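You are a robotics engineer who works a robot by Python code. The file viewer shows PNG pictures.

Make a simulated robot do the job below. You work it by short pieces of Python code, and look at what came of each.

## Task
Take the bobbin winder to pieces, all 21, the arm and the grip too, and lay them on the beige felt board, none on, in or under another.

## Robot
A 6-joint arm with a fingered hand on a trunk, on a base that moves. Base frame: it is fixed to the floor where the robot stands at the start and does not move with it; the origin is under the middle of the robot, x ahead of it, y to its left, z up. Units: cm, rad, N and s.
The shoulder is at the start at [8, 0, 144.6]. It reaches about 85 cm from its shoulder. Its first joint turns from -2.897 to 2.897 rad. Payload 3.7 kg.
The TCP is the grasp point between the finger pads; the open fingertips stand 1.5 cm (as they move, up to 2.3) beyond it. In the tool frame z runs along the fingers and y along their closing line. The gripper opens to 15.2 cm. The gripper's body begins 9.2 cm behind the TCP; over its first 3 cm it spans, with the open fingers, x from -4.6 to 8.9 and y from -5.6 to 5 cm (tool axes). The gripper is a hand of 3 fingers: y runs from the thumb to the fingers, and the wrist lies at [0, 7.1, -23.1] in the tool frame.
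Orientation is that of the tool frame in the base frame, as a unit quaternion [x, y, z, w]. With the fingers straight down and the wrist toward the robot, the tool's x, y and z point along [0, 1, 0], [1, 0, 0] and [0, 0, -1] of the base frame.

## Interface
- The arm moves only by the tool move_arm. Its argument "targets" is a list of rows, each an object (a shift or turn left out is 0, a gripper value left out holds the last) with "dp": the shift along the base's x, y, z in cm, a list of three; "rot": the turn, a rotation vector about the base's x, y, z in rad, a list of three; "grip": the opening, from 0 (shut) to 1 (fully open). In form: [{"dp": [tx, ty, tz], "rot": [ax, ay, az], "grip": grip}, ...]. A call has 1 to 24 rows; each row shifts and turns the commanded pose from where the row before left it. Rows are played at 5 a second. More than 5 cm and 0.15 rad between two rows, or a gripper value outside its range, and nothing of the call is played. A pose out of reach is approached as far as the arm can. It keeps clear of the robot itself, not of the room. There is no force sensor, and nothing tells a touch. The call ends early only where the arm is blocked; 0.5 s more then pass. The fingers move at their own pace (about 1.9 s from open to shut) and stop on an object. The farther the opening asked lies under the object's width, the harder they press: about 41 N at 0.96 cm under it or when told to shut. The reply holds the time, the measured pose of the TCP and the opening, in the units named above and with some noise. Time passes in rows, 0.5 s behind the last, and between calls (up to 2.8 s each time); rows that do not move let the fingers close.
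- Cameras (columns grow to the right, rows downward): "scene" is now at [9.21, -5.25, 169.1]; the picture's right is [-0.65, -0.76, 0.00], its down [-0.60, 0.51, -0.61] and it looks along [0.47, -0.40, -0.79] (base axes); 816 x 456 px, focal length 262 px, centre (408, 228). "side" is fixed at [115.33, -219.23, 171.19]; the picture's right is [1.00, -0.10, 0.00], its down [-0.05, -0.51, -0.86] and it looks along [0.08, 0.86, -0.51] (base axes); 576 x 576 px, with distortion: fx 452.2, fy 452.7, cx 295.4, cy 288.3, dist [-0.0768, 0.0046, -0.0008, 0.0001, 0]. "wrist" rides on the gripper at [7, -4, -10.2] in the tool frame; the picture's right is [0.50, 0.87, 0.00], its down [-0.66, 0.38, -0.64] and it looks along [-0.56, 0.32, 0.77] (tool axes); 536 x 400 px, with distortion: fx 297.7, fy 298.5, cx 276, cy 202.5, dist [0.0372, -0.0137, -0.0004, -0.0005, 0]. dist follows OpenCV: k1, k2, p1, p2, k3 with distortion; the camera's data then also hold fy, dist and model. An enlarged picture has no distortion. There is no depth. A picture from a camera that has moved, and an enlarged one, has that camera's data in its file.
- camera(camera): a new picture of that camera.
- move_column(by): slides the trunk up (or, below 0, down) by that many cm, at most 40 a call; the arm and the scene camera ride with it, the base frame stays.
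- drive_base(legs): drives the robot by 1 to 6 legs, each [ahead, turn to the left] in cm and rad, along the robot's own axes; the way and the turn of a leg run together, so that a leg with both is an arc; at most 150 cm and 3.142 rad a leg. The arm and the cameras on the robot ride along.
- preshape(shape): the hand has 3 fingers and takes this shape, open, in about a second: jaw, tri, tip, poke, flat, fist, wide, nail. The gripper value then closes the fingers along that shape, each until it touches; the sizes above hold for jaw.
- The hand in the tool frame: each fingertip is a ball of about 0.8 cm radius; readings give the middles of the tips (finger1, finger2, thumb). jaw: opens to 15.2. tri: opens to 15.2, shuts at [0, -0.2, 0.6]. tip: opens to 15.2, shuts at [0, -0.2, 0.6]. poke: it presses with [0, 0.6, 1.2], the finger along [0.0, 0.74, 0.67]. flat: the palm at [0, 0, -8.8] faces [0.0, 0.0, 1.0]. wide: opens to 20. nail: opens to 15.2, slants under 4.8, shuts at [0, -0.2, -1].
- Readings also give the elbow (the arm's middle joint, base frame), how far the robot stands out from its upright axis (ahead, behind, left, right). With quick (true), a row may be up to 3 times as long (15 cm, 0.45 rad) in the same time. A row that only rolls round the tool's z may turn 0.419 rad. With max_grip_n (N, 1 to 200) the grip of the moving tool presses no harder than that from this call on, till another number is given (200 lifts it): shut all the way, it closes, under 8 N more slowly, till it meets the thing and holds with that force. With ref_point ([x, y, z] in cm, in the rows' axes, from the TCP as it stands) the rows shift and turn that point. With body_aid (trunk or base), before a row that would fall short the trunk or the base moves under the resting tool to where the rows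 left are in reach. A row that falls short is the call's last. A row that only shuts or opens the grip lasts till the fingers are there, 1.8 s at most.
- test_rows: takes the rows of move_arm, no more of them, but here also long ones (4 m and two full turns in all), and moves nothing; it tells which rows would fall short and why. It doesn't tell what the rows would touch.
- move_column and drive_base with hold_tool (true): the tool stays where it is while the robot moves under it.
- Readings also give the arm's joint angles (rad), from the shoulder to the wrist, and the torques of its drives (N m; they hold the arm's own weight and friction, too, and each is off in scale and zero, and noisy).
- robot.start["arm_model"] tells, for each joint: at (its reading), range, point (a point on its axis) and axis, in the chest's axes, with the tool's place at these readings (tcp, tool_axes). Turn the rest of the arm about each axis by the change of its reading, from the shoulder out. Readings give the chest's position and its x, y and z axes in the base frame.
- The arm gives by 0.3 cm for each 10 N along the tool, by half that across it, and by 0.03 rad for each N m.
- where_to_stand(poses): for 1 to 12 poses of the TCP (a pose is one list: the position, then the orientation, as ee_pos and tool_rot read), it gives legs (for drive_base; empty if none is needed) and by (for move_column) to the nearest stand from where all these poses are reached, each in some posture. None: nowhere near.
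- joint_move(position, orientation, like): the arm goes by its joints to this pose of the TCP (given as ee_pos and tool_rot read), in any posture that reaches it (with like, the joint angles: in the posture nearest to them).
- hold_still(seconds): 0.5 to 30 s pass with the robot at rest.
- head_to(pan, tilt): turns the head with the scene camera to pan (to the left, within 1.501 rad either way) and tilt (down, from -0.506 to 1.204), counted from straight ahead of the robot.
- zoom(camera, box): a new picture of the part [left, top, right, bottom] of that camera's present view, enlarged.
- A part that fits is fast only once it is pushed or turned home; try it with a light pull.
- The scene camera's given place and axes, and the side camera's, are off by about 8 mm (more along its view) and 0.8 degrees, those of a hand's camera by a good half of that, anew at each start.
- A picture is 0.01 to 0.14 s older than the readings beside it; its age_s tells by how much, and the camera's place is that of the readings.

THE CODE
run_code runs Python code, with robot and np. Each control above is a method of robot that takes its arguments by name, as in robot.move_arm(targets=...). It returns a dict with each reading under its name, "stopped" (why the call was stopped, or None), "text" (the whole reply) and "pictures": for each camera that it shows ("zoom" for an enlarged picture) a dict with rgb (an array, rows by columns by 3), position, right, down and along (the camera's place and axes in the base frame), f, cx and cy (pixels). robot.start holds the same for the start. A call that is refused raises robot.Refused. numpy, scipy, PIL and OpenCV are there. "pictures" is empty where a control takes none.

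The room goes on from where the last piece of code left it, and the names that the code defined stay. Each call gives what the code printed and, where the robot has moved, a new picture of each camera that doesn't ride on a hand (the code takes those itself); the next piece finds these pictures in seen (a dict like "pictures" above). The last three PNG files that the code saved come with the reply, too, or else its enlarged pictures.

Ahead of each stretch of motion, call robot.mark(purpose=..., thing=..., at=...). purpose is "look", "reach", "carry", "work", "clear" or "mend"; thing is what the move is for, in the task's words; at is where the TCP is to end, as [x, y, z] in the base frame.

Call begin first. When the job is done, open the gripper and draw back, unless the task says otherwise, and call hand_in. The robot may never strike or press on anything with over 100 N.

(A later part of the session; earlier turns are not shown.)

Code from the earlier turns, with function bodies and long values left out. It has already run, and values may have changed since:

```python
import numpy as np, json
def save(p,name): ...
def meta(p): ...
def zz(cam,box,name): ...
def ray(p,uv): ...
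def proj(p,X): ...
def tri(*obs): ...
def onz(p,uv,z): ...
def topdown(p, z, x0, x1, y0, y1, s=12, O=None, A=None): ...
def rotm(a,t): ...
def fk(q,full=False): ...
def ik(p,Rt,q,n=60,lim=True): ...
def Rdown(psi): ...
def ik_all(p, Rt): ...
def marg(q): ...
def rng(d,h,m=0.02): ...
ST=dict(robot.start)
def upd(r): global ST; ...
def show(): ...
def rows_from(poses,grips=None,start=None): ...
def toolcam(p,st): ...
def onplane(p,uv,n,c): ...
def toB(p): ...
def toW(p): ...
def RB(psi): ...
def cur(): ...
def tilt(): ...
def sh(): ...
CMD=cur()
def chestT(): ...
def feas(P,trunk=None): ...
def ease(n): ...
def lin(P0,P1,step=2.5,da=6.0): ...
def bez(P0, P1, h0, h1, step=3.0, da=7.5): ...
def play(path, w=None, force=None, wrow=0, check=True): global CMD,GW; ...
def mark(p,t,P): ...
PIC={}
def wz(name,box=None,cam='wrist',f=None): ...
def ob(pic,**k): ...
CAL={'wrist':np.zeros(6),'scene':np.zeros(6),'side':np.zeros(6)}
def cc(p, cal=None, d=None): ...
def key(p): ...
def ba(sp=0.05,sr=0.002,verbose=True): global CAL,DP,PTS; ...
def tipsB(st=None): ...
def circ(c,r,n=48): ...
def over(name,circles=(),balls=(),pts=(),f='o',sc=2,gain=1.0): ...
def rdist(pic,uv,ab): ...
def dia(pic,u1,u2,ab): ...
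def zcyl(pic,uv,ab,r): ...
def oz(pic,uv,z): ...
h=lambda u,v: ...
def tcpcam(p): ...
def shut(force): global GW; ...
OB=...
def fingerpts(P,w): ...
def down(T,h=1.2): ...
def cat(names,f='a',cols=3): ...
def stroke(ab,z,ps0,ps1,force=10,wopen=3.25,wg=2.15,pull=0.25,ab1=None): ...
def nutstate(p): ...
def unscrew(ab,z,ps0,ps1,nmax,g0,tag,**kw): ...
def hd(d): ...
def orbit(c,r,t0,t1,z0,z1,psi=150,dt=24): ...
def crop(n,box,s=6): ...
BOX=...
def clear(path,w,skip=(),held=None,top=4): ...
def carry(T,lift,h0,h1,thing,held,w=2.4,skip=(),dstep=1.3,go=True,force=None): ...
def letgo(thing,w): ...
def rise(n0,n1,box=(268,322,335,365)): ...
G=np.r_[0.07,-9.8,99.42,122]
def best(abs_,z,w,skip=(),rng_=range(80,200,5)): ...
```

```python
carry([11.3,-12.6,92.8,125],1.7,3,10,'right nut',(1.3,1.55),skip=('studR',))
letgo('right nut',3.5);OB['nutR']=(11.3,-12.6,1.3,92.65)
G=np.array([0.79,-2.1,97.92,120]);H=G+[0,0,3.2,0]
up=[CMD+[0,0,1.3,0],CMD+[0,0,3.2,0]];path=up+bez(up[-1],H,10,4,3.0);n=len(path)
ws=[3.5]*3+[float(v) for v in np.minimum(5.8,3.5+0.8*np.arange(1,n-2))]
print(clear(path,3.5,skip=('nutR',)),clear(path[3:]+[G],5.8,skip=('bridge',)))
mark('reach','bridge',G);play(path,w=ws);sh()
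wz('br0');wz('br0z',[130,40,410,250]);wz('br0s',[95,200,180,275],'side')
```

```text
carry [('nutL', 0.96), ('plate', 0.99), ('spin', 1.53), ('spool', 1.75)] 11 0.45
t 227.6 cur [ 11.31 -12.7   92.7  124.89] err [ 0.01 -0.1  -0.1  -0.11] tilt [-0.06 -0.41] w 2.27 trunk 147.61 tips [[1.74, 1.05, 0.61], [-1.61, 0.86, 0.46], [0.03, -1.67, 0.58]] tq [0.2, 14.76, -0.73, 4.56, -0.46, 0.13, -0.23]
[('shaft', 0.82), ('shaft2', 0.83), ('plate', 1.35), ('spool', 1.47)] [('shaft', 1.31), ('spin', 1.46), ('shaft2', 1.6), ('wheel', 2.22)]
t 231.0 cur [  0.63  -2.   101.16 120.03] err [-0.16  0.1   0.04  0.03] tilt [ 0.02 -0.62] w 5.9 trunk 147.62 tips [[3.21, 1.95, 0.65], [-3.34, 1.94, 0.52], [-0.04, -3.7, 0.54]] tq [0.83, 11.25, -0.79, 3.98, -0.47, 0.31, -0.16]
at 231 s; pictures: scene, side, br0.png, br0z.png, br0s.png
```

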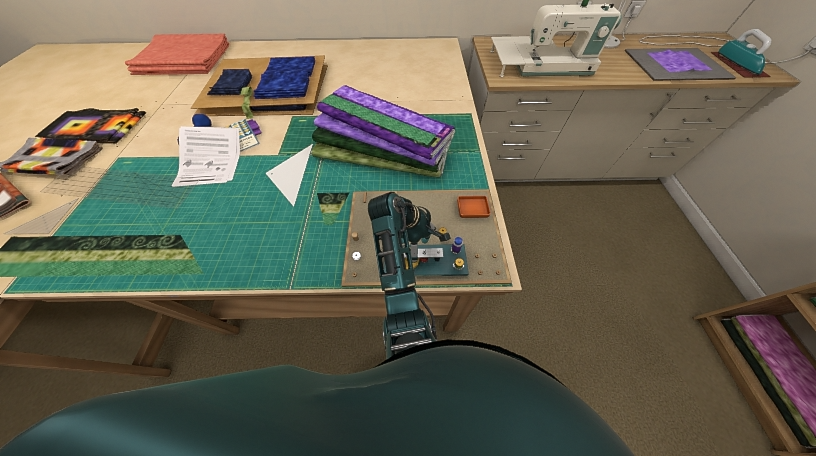

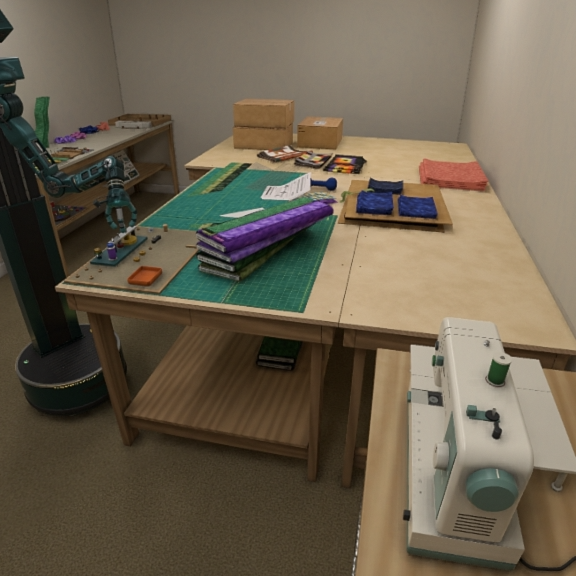

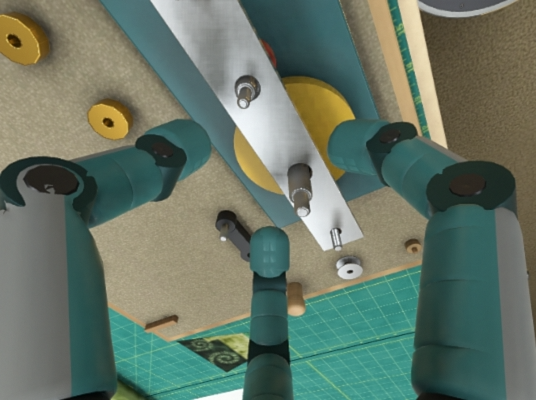

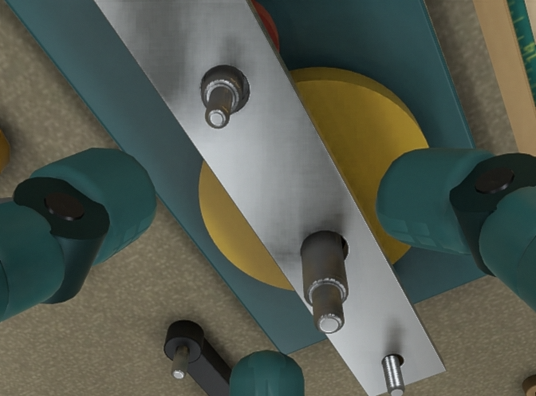

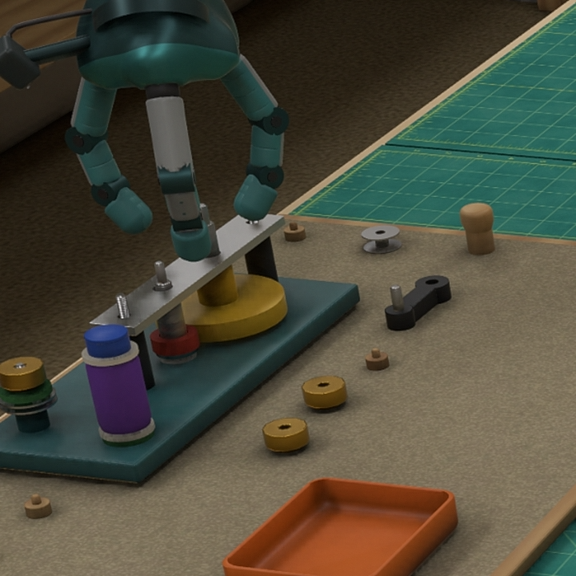

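```python
ob('br0z',shaft=(330,324),spin=(217,119),nutL=(396,392));ob('br0',p2=(416,250))
ba(sp=0.08,sr=0.0015,verbose=False);print({k:v.round(2).tolist() for k,v in PTS.items()},CAL['wrist'])
wz('br0d',[100,222,140,262],'side')
c1=tri((cc(PIC['br0z']),(444,372)),(cc(PIC['sL']),(166,291)),(cc(PIC['r0z']),(400,235)));print(c1)
c2=tri((cc(PIC['q6z']),(146,130)),(cc(PIC['q6s']),(308,380)));c3=tri((cc(PIC['q6z']),(148,100)),(cc(PIC['q6s']),(309,395)));print(c2,c3)
zt=c2[0][2];tc_=tcpcam(PIC['br0z']);print(tc_,cur())
for u in[(150,75),(300,297),(283,62),(400,290)]:print(oz('br0z',u,zt))
```

```text
{'nutL': [0.14, 5.45, 98.87], 'nutR': [0.08, -9.82, 98.96], 'p1': [11.11, -1.08, 92.27], 'p2': [-4.34, 17.02, 92.22], 'p3': [1.47, -23.58, 92.44], 'p4': [1.46, -29.37, 92.44], 'p5': [-4.5, -23.58, 92.39], 'p6': [-4.52, -29.33, 92.43], 'shaft': [0.12, -0.04, 100.77], 'spin': [0.11, -5.47, 99.11], 'tens': [-3.06, -16.22, 96.9]} [ 0.14 -0.15 -0.27 -0.01  0.01 -0.01]
(array([-1.41,  6.78, 97.46]), array([0.1 , 0.04, 0.09]))
(array([  1.51, -11.37,  97.55]), array([0.05, 0.05])) (array([  1.5 , -11.47,  97.14]), array([0.07, 0.07]))
[  0.74  -2.18 101.16 119.91] [  0.63  -2.   101.16 120.03]
[ 1.37 -6.81 97.55]
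[ 1.47  1.01 97.55]
[-1.55 -5.51 97.55]
[-1.4   2.3  97.55]
at 231 s; pictures: br0d.png
```

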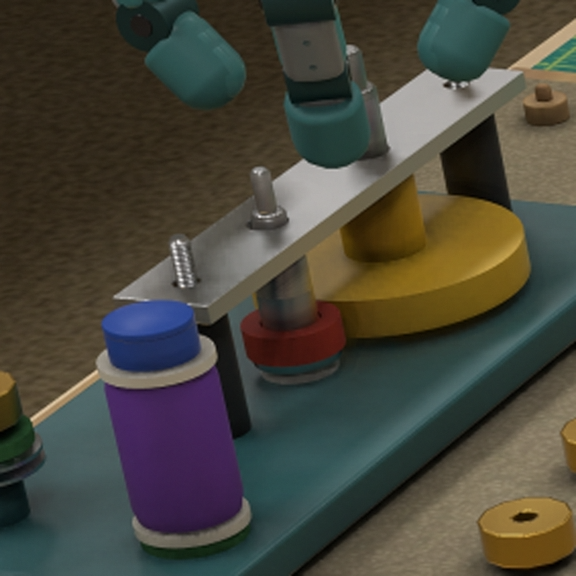

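```python
G=np.array([0.70,-2.22,97.86,120])
play([G+[0,0,1.8,0],G+[0,0,0.6,0],G,G,G],w=[None,None,None,None,3.65],force=12);sh();print(tipsB())
mark('work','bridge',G+[0,0,4.5,0])
play(lin(CMD,CMD+[0,0,1.0,0],0.34));sh()
wz('br1',[130,40,410,250]);wz('br1d',[100,218,144,262],'side')
```

```text
t 232.9 cur [  0.73  -2.25  97.73 120.03] err [ 0.03 -0.03 -0.13  0.03] tilt [-0.03 -0.51] w 4.37 trunk 147.61 tips [[2.47, 1.42, 0.43], [-2.29, 1.36, 0.5], [-0.03, -2.65, 0.44]] tq [0.28, 10.31, -0.64, 4.19, -0.61, 0.08, -0.24]
[[-2.12 -2.26 97.3 ]
 [ 2.03  0.07 97.21]
 [ 2.08 -4.53 97.31]]
t 234.0 cur [  0.82  -2.2   98.67 120.03] err [ 0.12  0.02 -0.19  0.03] tilt [-0.03 -0.51] w 3.98 trunk 147.55 tips [[2.59, 1.47, 0.61], [-2.01, 1.22, 0.39], [0.06, -2.33, 0.4]] tq [0.13, 10.49, -0.58, 4.06, -0.64, -0.4, -0.42]
at 234 s; pictures: scene, side, br1.png, br1d.png
```

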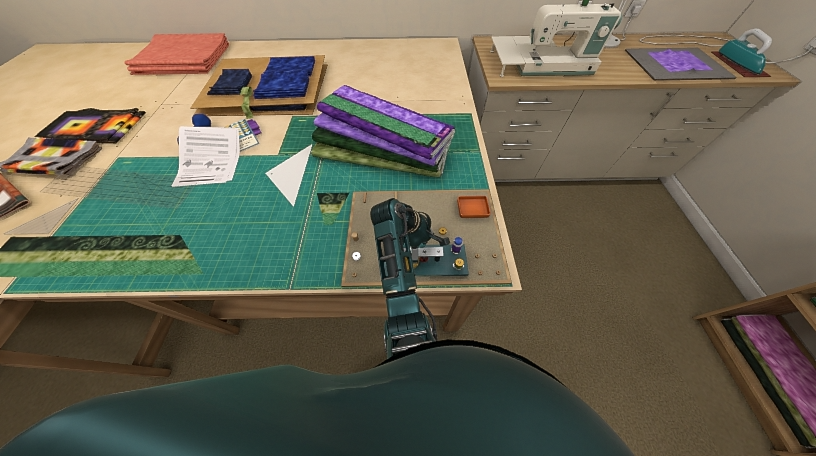

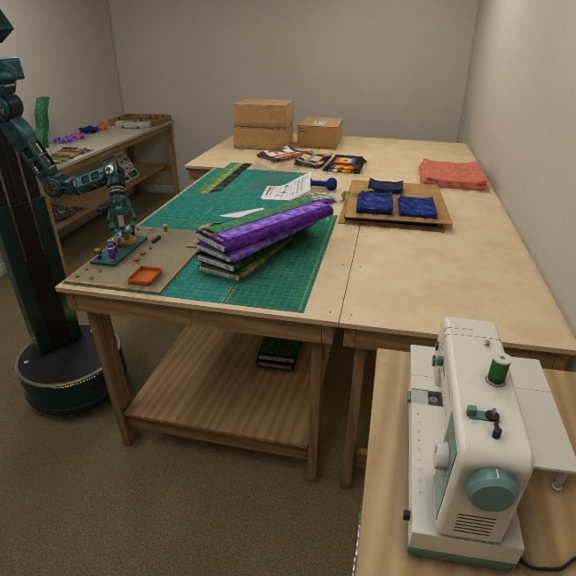

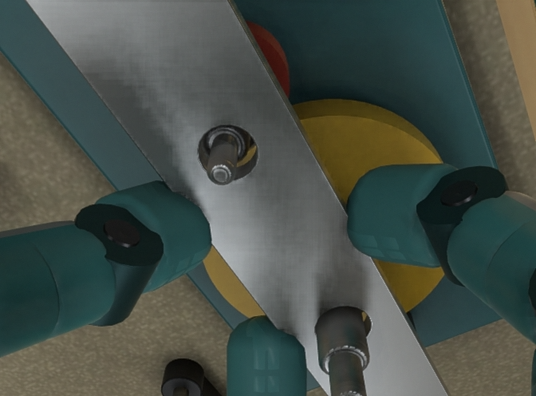

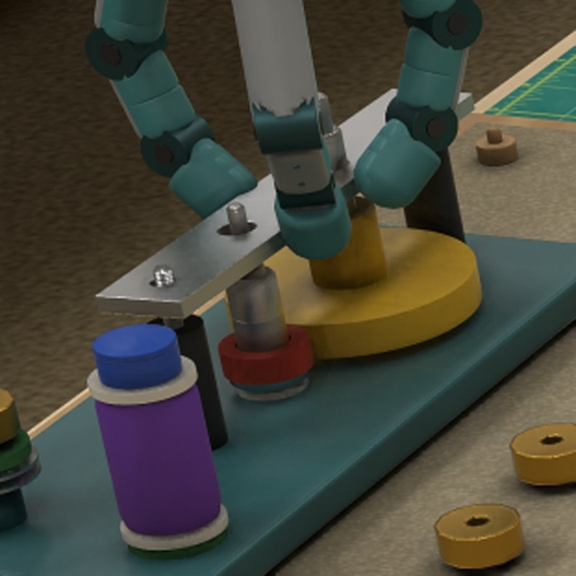

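```python
path=[CMD+[0.15,0,0.4,0]]+lin(CMD+[0.15,0,0.4,0],CMD+[0.22,0,4.2,0],0.65)
play(path);sh()
wz('br2',[130,40,410,250]);wz('br2d',[95,205,155,265],'side')
```

```text
t 235.8 cur [  0.82  -2.33 102.84 120.03] err [-0.1  -0.11 -0.22  0.03] tilt [-0.03 -0.51] w 3.93 trunk 147.58 tips [[2.59, 1.47, 0.61], [-1.9, 1.1, 0.43], [0.06, -2.33, 0.4]] tq [-0.1, 11.73, -0.61, 4.07, -0.61, 0.19, -0.22]
at 236 s; pictures: scene, side, br2.png, br2d.png
```

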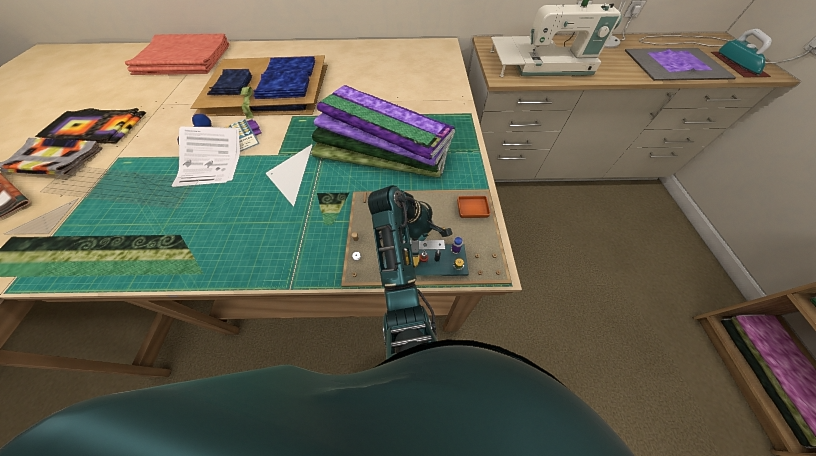

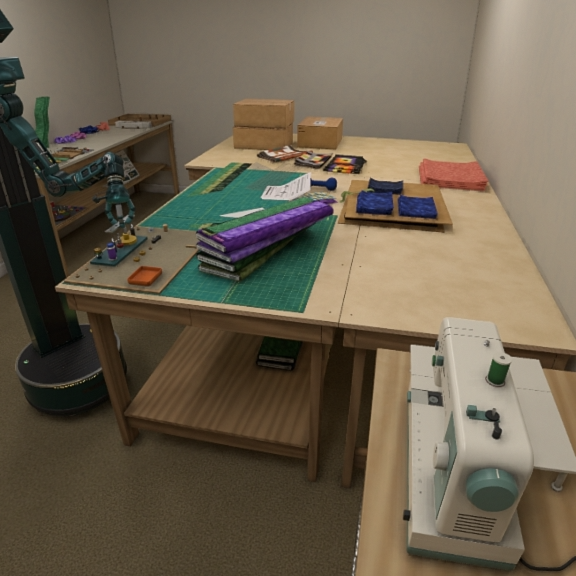

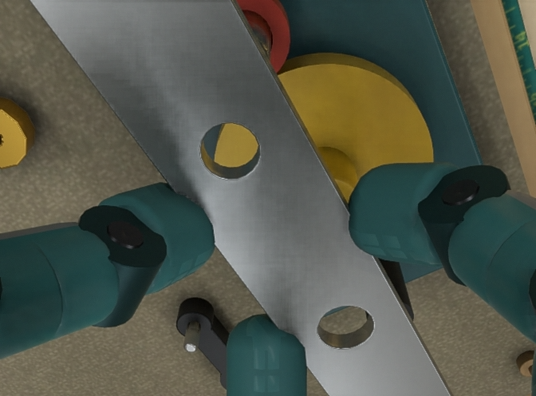

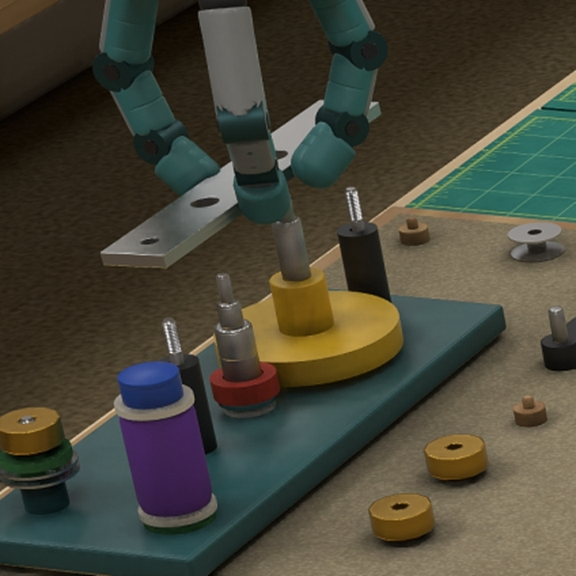

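```python
b0=np.array(ST['robot x, y, heading'])
mark('carry','bridge',[22.5,-7.5,92.6])
r=upd(robot.drive_base(legs=[[12,0]]));b1=np.array(ST['robot x, y, heading']);print(b0,b1)
def rebase(P,b0,b1):
    p=toW(P[:3]);Rz=rotm(np.array([0,0,1.]),b1[2]-b0[2]);p=np.r_[b1[:2],0]+Rz@(p-np.r_[b0[:2],0])
    return np.r_[toB(p),P[3]+np.degrees(b1[2]-b0[2])]
CMD=rebase(CMD,b0,b1);sh()
c,M=chestT();print('shoulder',toB(c+M@[8,0,0]))
wz('br3');wz('br3s',[335,175,510,292],'scene');print(tcpcam(PIC['br3']))
for a in(21.5,22.5,23.5):print(a,[(ps,round(feas(np.array([a,-7.5,92.6,ps])),2)) for ps in(115,120,125,130)])
```

```text
[ 14.76 -23.64  -0.81] [ 22.96 -32.07  -0.81]
t 237.7 cur [ 11.21  -8.22 102.9  120.03] err [-0.04 -0.41 -0.16 -0.03] tilt [-0.31 -0.14] w 3.93 trunk 147.54 tips [[2.59, 1.47, 0.61], [-1.97, 1.12, 0.28], [0.05, -2.2, 0.48]] tq [0.33, 11.62, -0.67, 4.32, -0.56, 0.22, -0.2]
shoulder [-31.88  -8.27 147.54]
[ 11.21  -8.19 103.06 119.95]
21.5 [(115, np.float64(0.49)), (120, np.float64(0.59)), (125, np.float64(0.66)), (130, np.float64(0.73))]
22.5 [(115, -9), (120, np.float64(0.4)), (125, np.float64(0.52)), (130, np.float64(0.6))]
23.5 [(115, -9), (120, -9), (125, -9), (130, np.float64(0.42))]
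at 238 s; pictures: scene, side, br3.png, br3s.png
```

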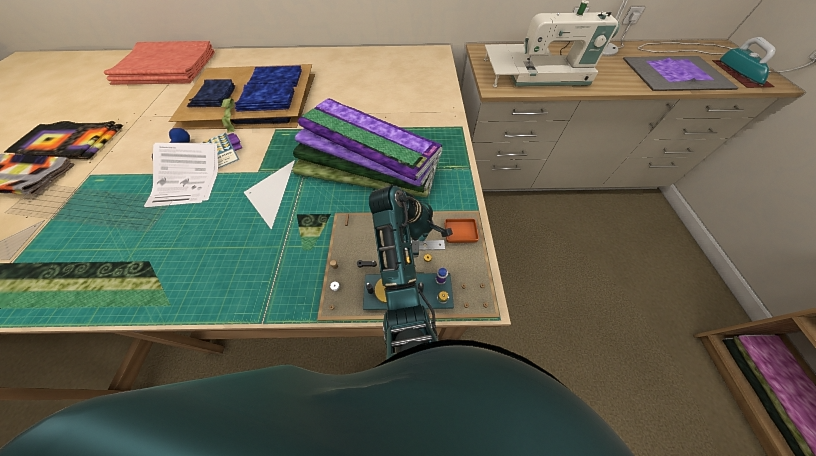

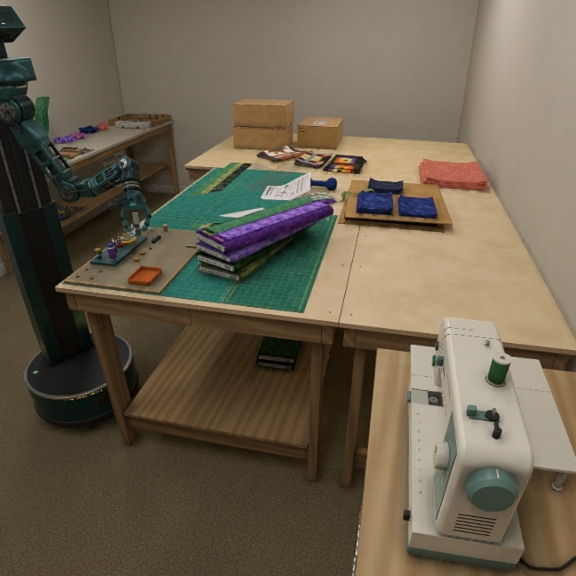

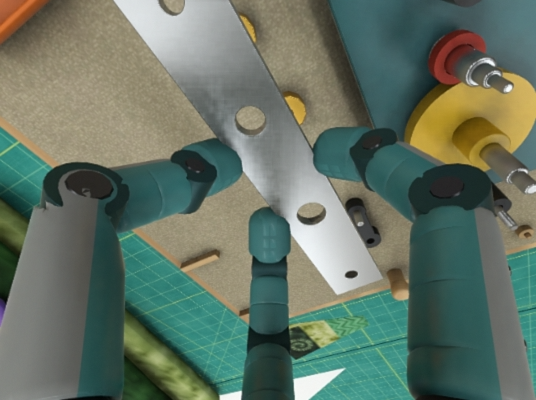

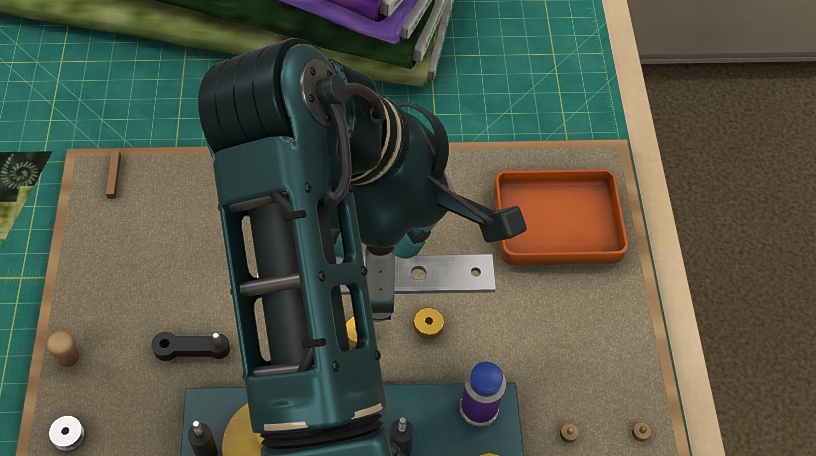

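```python
CMD=np.array([11.25,-8.15,103.06,120.0])
for k in [k for k in OB if k.startswith('bridge')]:del OB[k]
OB.update(spacerL=(0.13,5.45,0.9,97.15),spacerR=(0.08,-9.82,0.9,97.15),tyre=(0.11,-5.47,1.5,94.45),hub=(0.12,-0.04,1.2,96.3),spinB=(0.11,-5.47,0.8,96.7))
T=np.array([22.2,-7.4,92.72,121]);H=T+[0,0,1.5,0]
path=bez(CMD,H,0.5,7,2.6)+[T+[0,0,0.8,0],T+[0,0,0.3,0],T];print(min(feas(P) for P in path),clear(path,4))
mark('carry','bridge',T);play(path);sh()
wz('br4s',[130,235,190,285],'side')
mark('clear','bridge',T+[0,0,3,0]);play([T,T],w=[4.6,5.8]);sh()
wz('br5');wz('br5s',[335,205,510,325],'scene')
```

```text
0.3297271272139737 [('nutL', 4.61), ('bar2', 5.69), ('nutR', 5.72), ('tray', 7.26)]
t 239.8 cur [ 22.1   -7.46  92.7  120.95] err [-0.1  -0.06 -0.02 -0.05] tilt [-0.27 -0.24] w 3.92 trunk 147.55 tips [[2.59, 1.47, 0.61], [-1.97, 1.12, 0.28], [0.05, -2.2, 0.48]] tq [0.26, 15.3, -0.74, 3.76, -0.51, 0.19, -0.07]
t 241.3 cur [ 22.11  -7.47  92.8  120.95] err [-0.09 -0.07  0.08 -0.05] tilt [-0.15  0.06] w 5.98 trunk 147.65 tips [[3.3, 1.87, 0.62], [-3.34, 1.94, 0.61], [-0.01, -3.76, 0.54]] tq [-0.38, 14.06, -0.65, 3.79, -0.1, 0.26, -0.11]
at 241 s; pictures: scene, side, br4s.png, br5.png, br5s.png
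```

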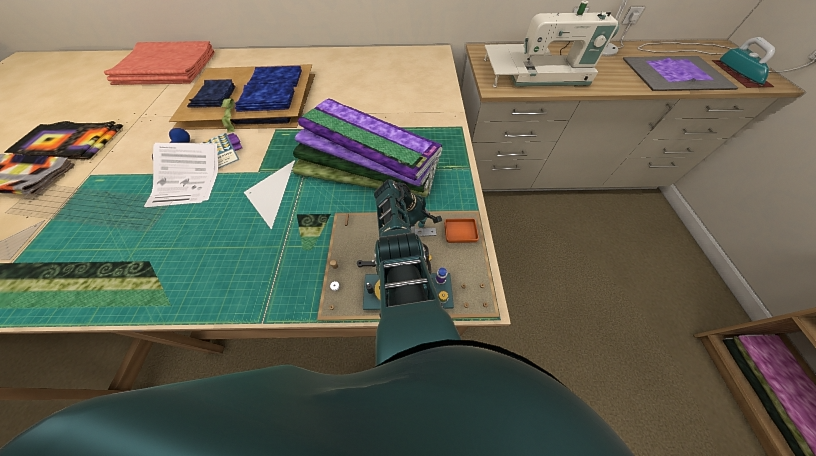

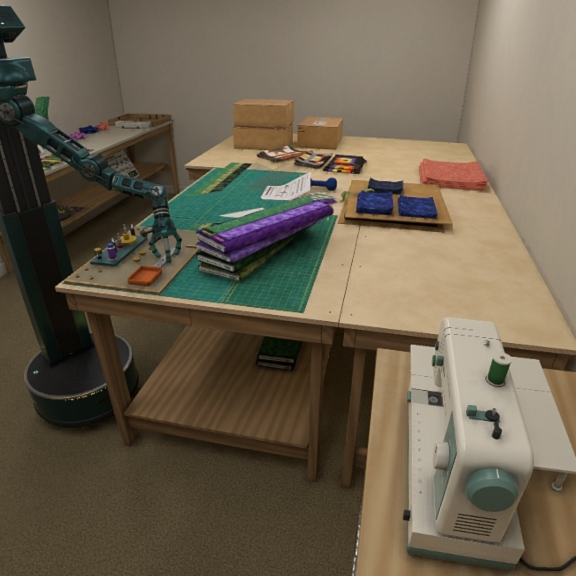

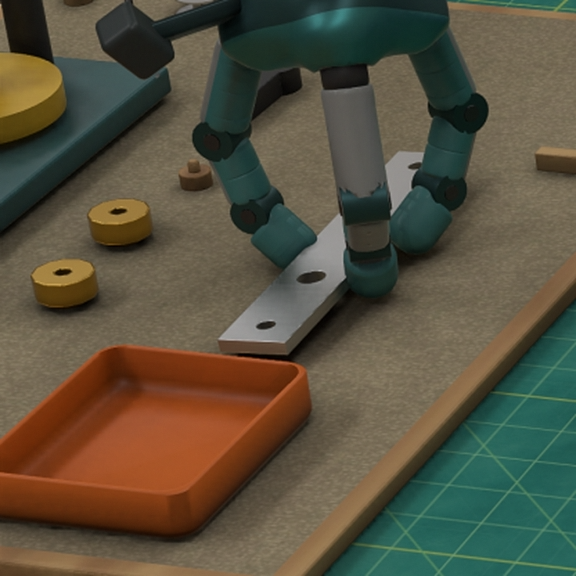

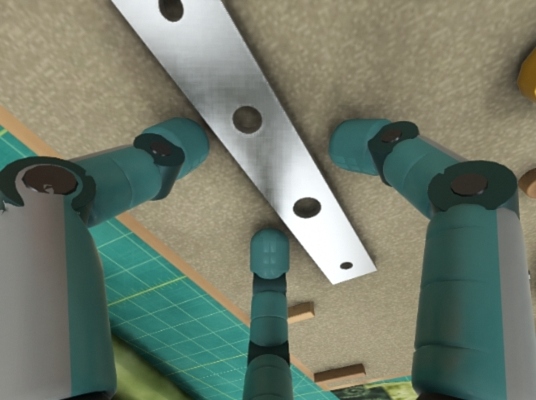

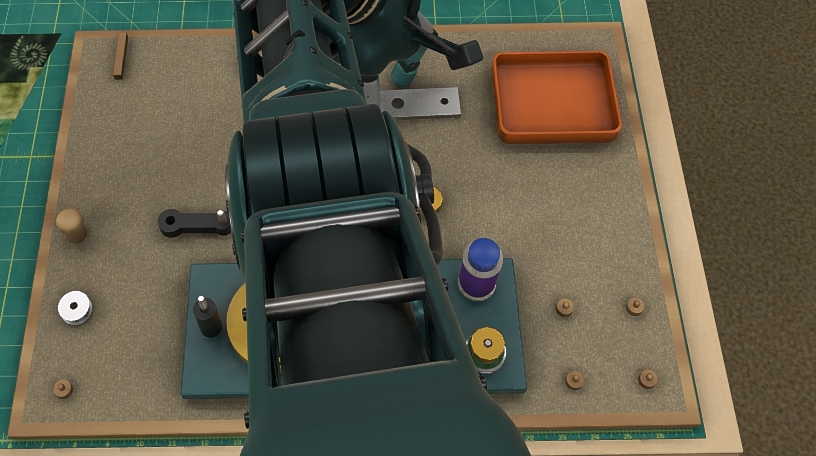

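```python
BOX['bridge']=(19.8,22.9,-16.6,1.8,91.7)
C=tri((cc(PIC['w2a']),(115,274)),(cc(PIC['sR']),(481,86)),(cc(PIC['zD']),(369,130)),(cc(PIC['q0']),(236,210.5)));print(C);cab=C[0][:2]
print([zcyl('q6s',u,cab,1.2) for u in[(250,411),(256,447)]],[zcyl('q6s',u,cab,1.55) for u in[(258,453),(260,466)]])
best([tuple(cab)],99.7,3.5,skip=('spool','cap'))
best([(7.3,-24),(11.3,-18.5),(10.5,-19)],92.7,3.4)
G=np.r_[cab,99.7,140];H=G+[0,0,2.3,0]
up=[CMD+[0,0,1.2,0],CMD+[0,0,3,0]];path=up+bez(up[-1],H,8,4,3.2);print(clear(path,5.8,skip=('bridge',)))
mark('reach','spool cap',G);play(path,w=3.9,wrow=2);sh()
wz('c0');wz('c0z',[170,80,370,230])
```

```text
(array([  3.17, -16.23,  99.45]), array([0.09, 0.02, 0.08, 0.13]))
[99.55, 98.52] [98.5, 98.13]
3.174989755520661 -16.230044691750894 [(('tens', 2.65), 150), (('tens', 2.51), 145), (('tens', 2.4), 140)]
7.3 -24 [(('p3', 1.19), 140), (('p3', 1.14), 90), (('plate', 1.07), 145)]
11.3 -18.5 [(('plate', 1.42), 80), (('spool', 1.14), 85), (('spool', 0.82), 90)]
10.5 -19 [(('spool', 0.61), 80), (('nutR', 0.28), 155), (('spool', 0.27), 85)]
[('cap', 2.14), ('spool', 2.83), ('tens', 3.99), ('studR', 4.15)]
t 244.0 cur [  3.24 -16.26 101.82 140.05] err [ 0.07 -0.03 -0.18  0.05] tilt [-0.41  0.  ] w 3.72 trunk 147.53 tips [[2.46, 1.37, 0.71], [-2.26, 1.31, 0.64], [0.07, -2.7, 0.56]] tq [-0.22, 7.84, -0.78, 3.95, -0.41, 0.34, -0.15]
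at 244 s; pictures: scene, side, c0.png, c0z.png
```

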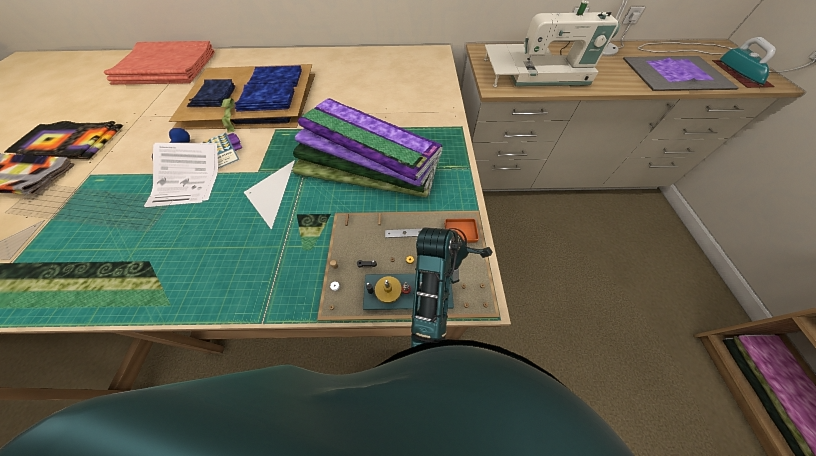

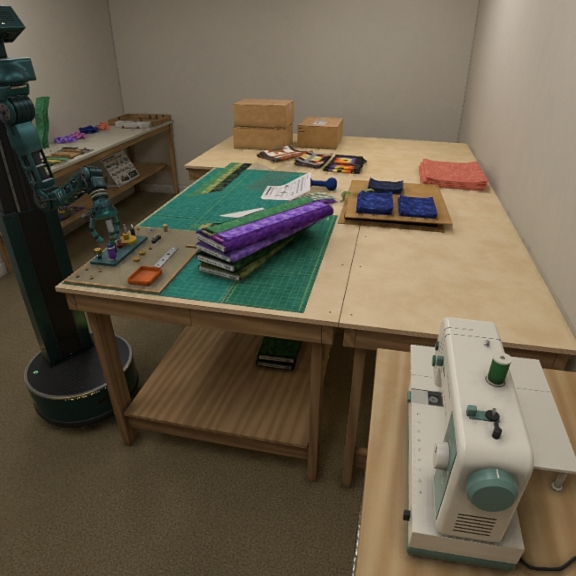

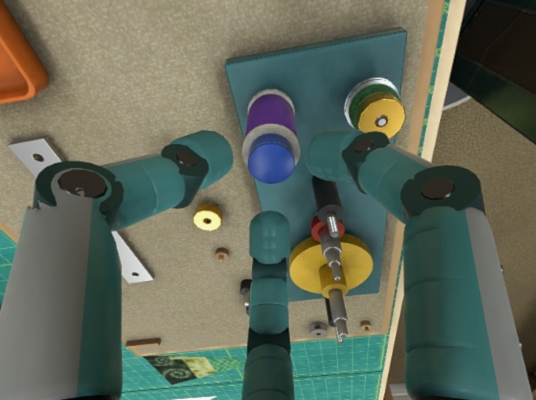

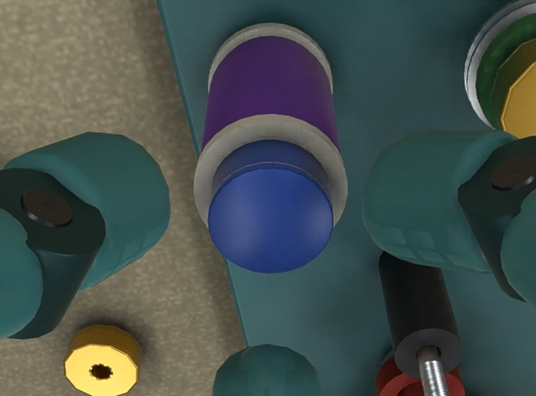

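```python
def incmd(pic,uv,z):
    X=oz(pic,uv,z);t=tcpcam(PIC[pic]);r=X-t[:3]+CMD[:3];print('seen',X,'in cmd',r);return r
r_=incmd('c0z',(271,219),99.55)
G=np.r_[0.5*(cab+r_[:2]),99.72,140]
play([G+[0,0,1.0,0],G+[0,0,0.3,0],G,G,G],w=[None,None,None,None,1.75],force=15);sh()
mark('work','spool cap',G+[0,0,2,0])
play(lin(CMD,CMD+[0,0,0.8,0],0.27));sh()
wz('c1z',[190,110,350,230]);wz('c1s',[92,228,132,268],'side')
```

```text
seen [  3.13 -16.31  99.55] in cmd [  3.11 -16.28  99.58]
t 245.9 cur [  3.1  -16.24  99.52 139.94] err [-0.04  0.01 -0.2  -0.06] tilt [-0.35 -0.09] w 2.12 trunk 147.53 tips [[1.64, 0.82, 0.57], [-1.59, 0.81, 0.65], [0.04, -1.72, 0.58]] tq [0.41, 7.48, -0.7, 4.45, -0.34, 0.27, -0.25]
t 247.2 cur [  3.14 -16.15 100.69 140.05] err [-0.    0.1   0.17  0.05] tilt [-0.1  -0.06] w 1.81 trunk 147.46 tips [[1.2, 0.76, 0.32], [-1.12, 0.75, 0.43], [-0.03, -1.13, 0.26]] tq [0.54, 7.42, -0.78, 4.45, -0.35, 0.53, -0.21]
at 247 s; pictures: scene, side, c1z.png, c1s.png
```

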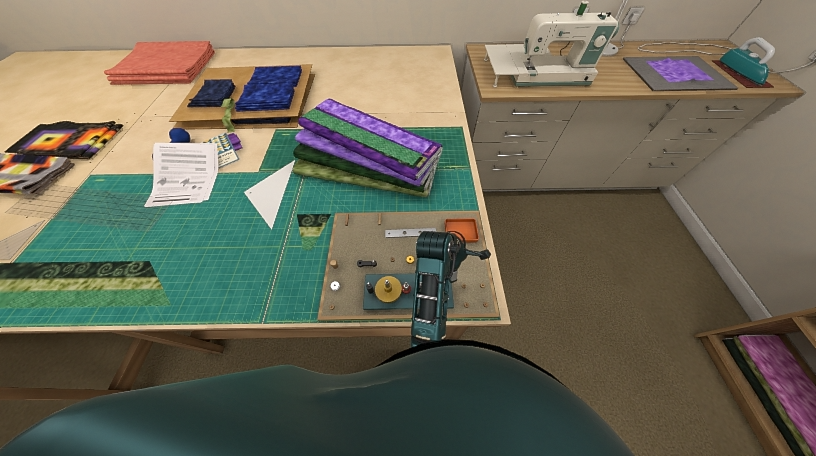

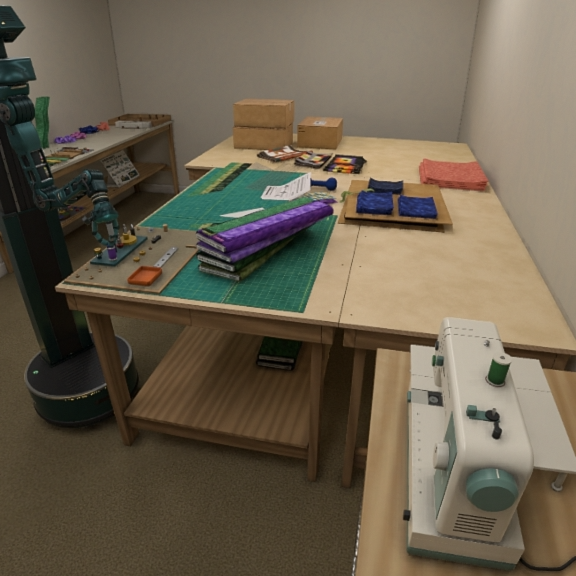

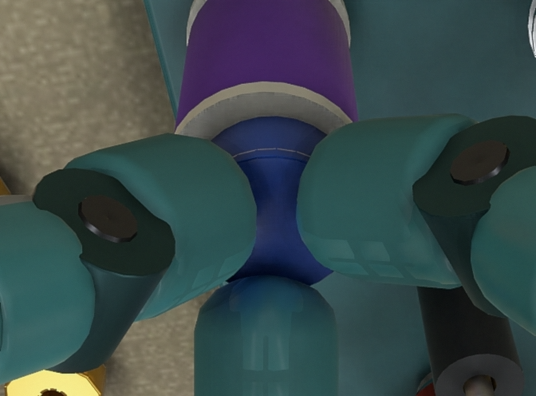

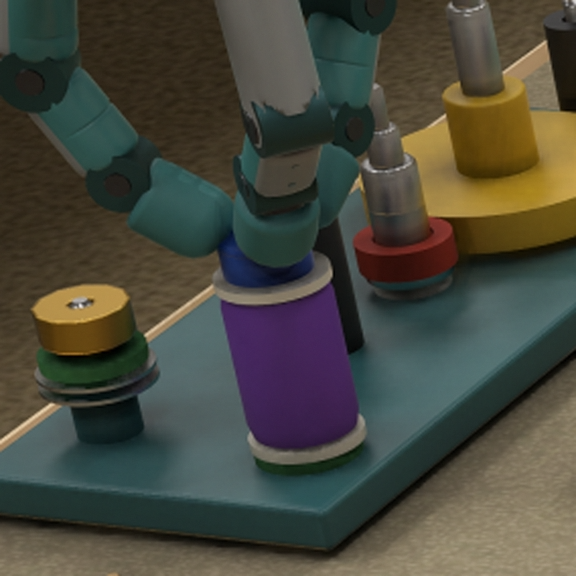

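```python
mark('mend','spool cap',G)
G=np.r_[G[:2],99.58,140]
play([CMD.copy(),G+[0,0,0.3,0],G,G],w=[3.3,None,None,None]);shut(30);sh();print(tipsB())
wz('c2z',[190,110,350,230]);wz('c2s',[92,228,132,268],'side')
```

```text
t 249.8 cur [  3.29 -16.16  99.59 139.94] err [ 0.15  0.09  0.01 -0.06] tilt [-0.25 -0.03] w 2.0 trunk 147.61 tips [[1.58, 0.89, 0.57], [-1.49, 0.85, 0.62], [0.02, -1.69, 0.53]] tq [0.29, 6.5, -0.68, 3.64, -0.32, 0.24, -0.23]
[[  1.59 -16.8   99.03]
 [  3.59 -14.47  98.97]
 [  4.57 -17.26  99.05]]
at 250 s; pictures: scene, side, c2z.png, c2s.png
```

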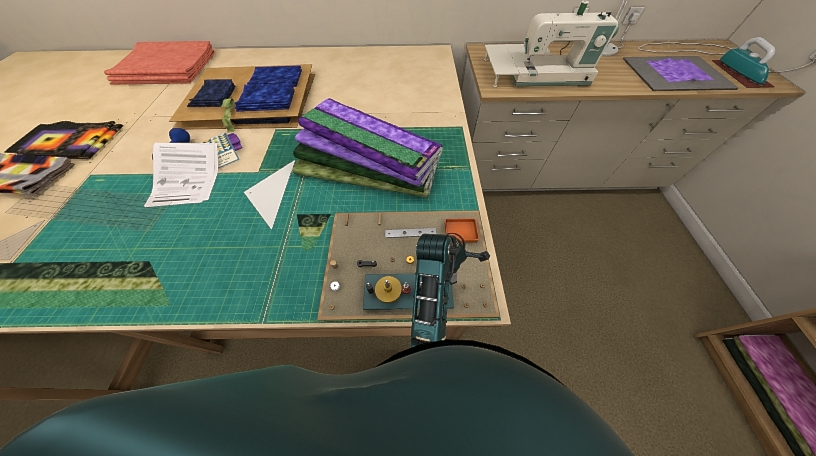

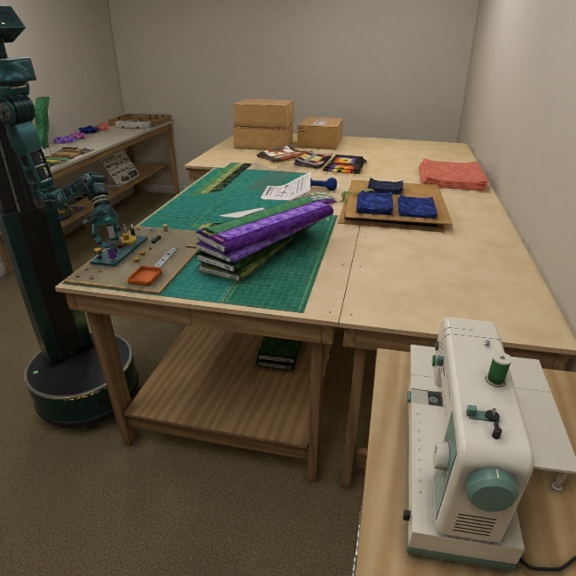

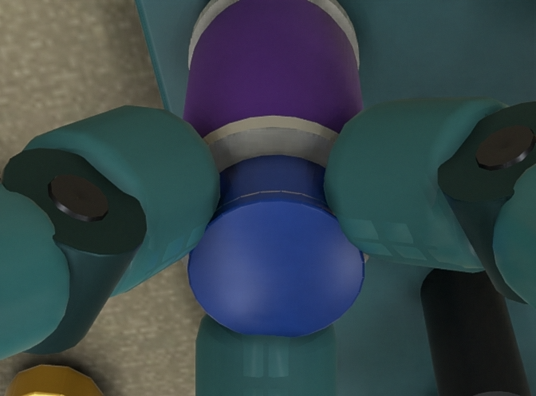

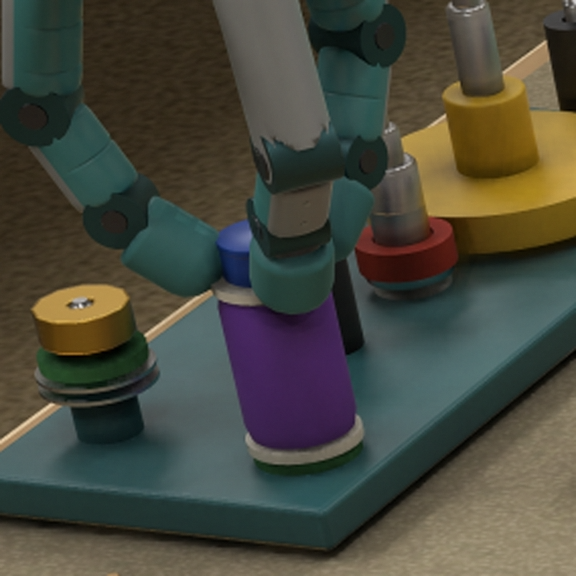

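```python
mark('work','spool cap',G+[0,0,2,0])
play(lin(CMD,CMD+[0,0,0.45,0],0.15));sh();print(tipsB())
wz('c3z',[190,110,350,230]);wz('c3s',[92,228,132,268],'side')
```

```text
t 251.2 cur [  3.18 -16.18  99.87 140.05] err [ 0.04  0.07 -0.16  0.05] tilt [-0.35 -0.09] w 1.71 trunk 147.48 tips [[1.5, 0.89, 0.57], [-1.35, 0.78, 0.53], [0.04, -1.3, 0.52]] tq [0.29, 6.84, -0.66, 4.77, -0.54, 0.29, -0.25]
[[  1.53 -16.76  99.31]
 [  3.44 -14.65  99.34]
 [  4.15 -17.05  99.35]]
at 251 s; pictures: scene, side, c3z.png, c3s.png
```

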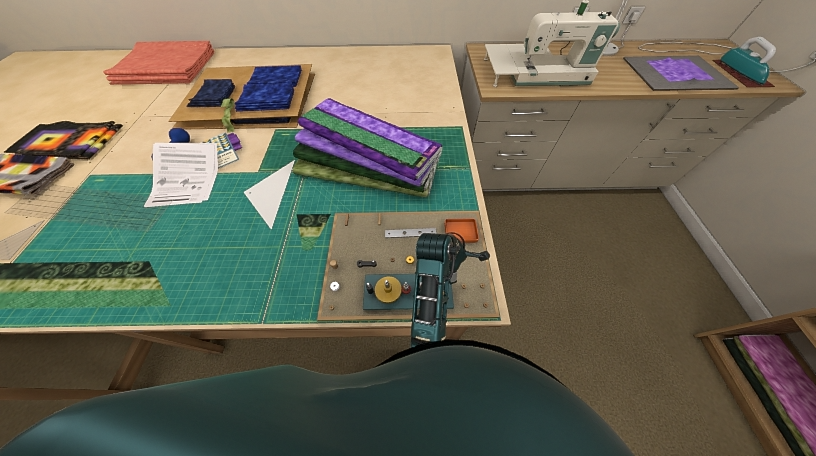

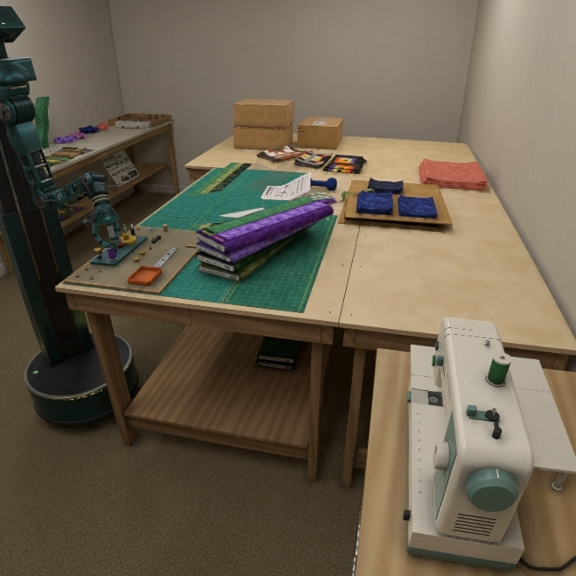

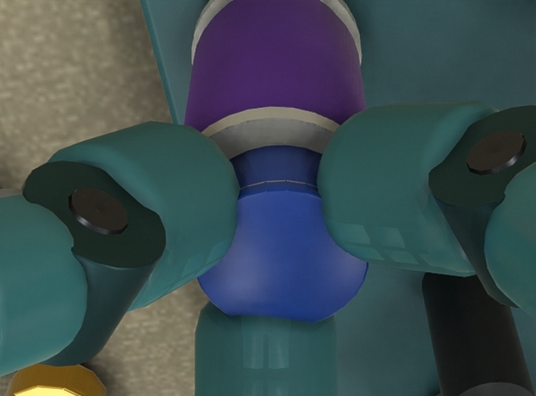

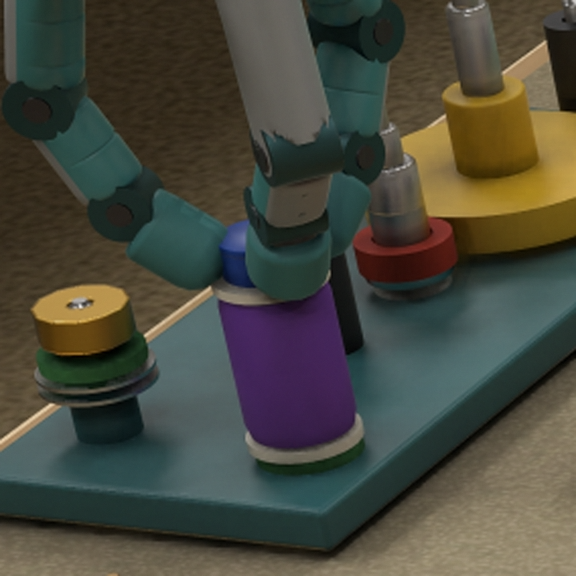

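```python
play([CMD+[0,0,0.7,0]]);sh();print(tipsB())
wz('c4z',[190,110,350,230]);wz('c4s',[92,228,132,268],'side')
```

```text
t 252.0 cur [  3.15 -16.2  100.7  140.05] err [ 0.01  0.05 -0.03  0.05] tilt [-0.19 -0.13] w 1.63 trunk 147.58 tips [[1.25, 0.81, 0.49], [-1.08, 0.62, 0.47], [-0.01, -1.05, 0.38]] tq [0.24, 7.61, -0.66, 4.02, -0.34, 0.45, -0.14]
[[  1.73 -16.64 100.22]
 [  3.37 -14.98 100.23]
 [  3.96 -16.87 100.32]]
at 252 s; pictures: scene, side, c4z.png, c4s.png
```

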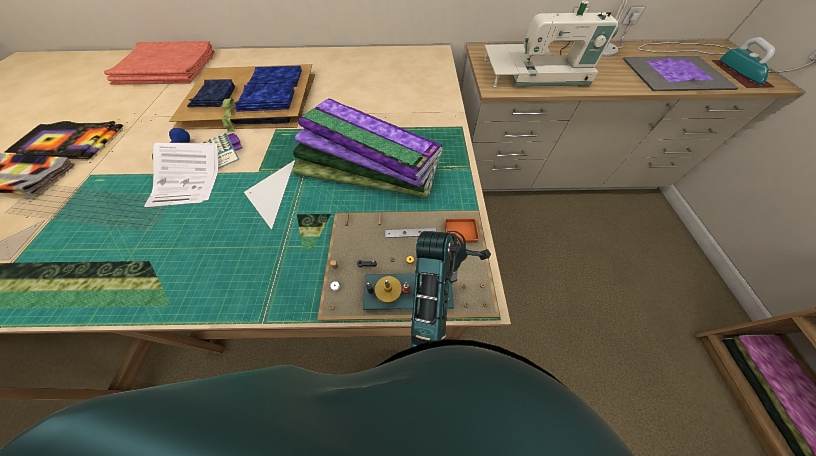

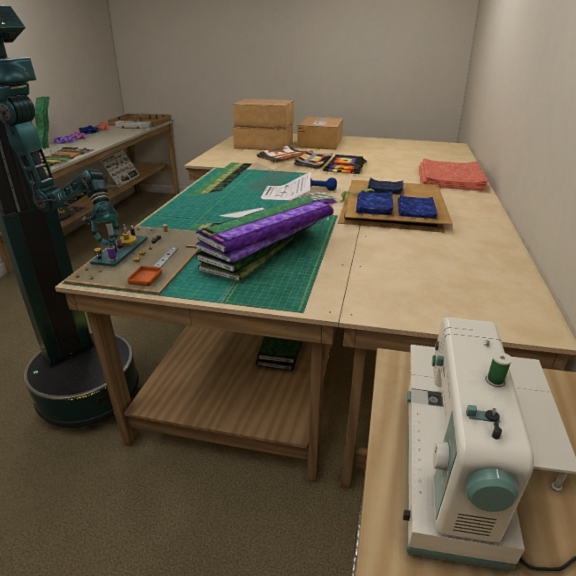

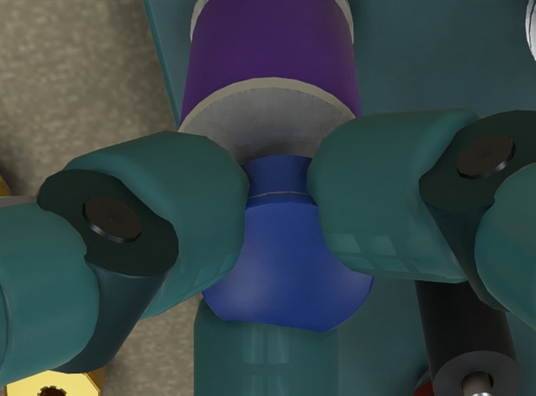

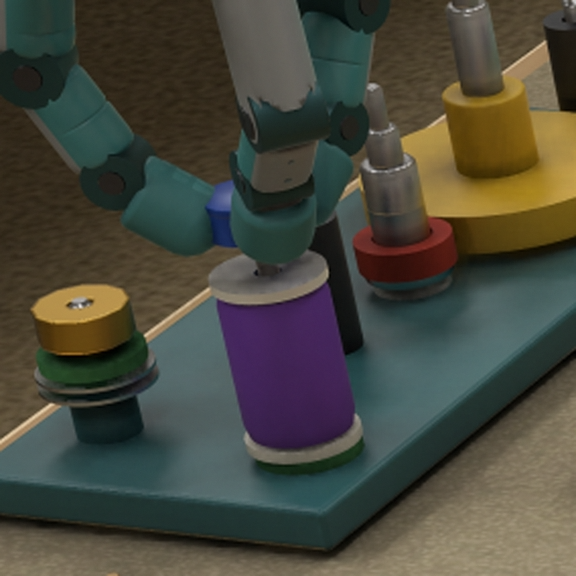

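```python
del OB['cap'];OB['pin']=(3.15,-16.23,0.3,99.3)
carry([7.4,-24.3,92.72,140],1.2,2,11,'spool cap',(1.2,1.3),w=1.8,skip=('pin',),force=12)
mark('clear','spool cap',CMD+[0,0,3,0]);play([CMD.copy()]*3,w=[2.0,2.6,3.5]);sh()
OB['cap']=(7.4,-24.3,1.2,92.5)
best([(3.15,-16.23)],97.6,4.2,skip=('spool','pin'))
best([(13.3,-29),(13,-28.5),(12.5,-29.5)],95.7,4.2)
wz('c5z',[150,60,400,250])
```

```text
carry [('plate', 1.75), ('p3', 1.79), ('spool', 2.08), ('p4', 2.98)] 10 0.22
t 254.2 cur [  7.43 -24.23  92.64 139.94] err [ 0.03  0.07 -0.08 -0.06] tilt [-0.32  0.06] w 1.54 trunk 147.57 tips [[1.38, 0.69, 0.51], [-1.13, 0.67, 0.51], [-0.02, -1.15, 0.43]] tq [0.91, 8.72, -0.82, 4.47, -0.23, 0.53, -0.22]
t 256.1 cur [  7.42 -24.25  92.68 139.94] err [ 0.02  0.05 -0.04 -0.06] tilt [-0.25 -0.03] w 3.53 trunk 147.57 tips [[2.19, 1.32, 0.61], [-2.22, 1.2, 0.6], [-0.07, -2.54, 0.63]] tq [0.32, 8.86, -0.76, 4.17, -0.16, 0.31, -0.18]
3.15 -16.23 [(('tens', 1.41), 155), (('tens', 1.1), 150), (('tens', 0.83), 145)]
13.3 -29 [(('tray', 2.28), 120), (('tray', 2.11), 125), (('tray', 2.1), 115)]
13 -28.5 [(('tray', 2.49), 120), (('tray', 2.3), 115), (('tray', 2.3), 125)]
12.5 -29.5 [(('tray', 2.84), 120), (('tray', 2.78), 125), (('tray', 2.63), 115)]
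at 256 s; pictures: scene, side, c5z.png
```

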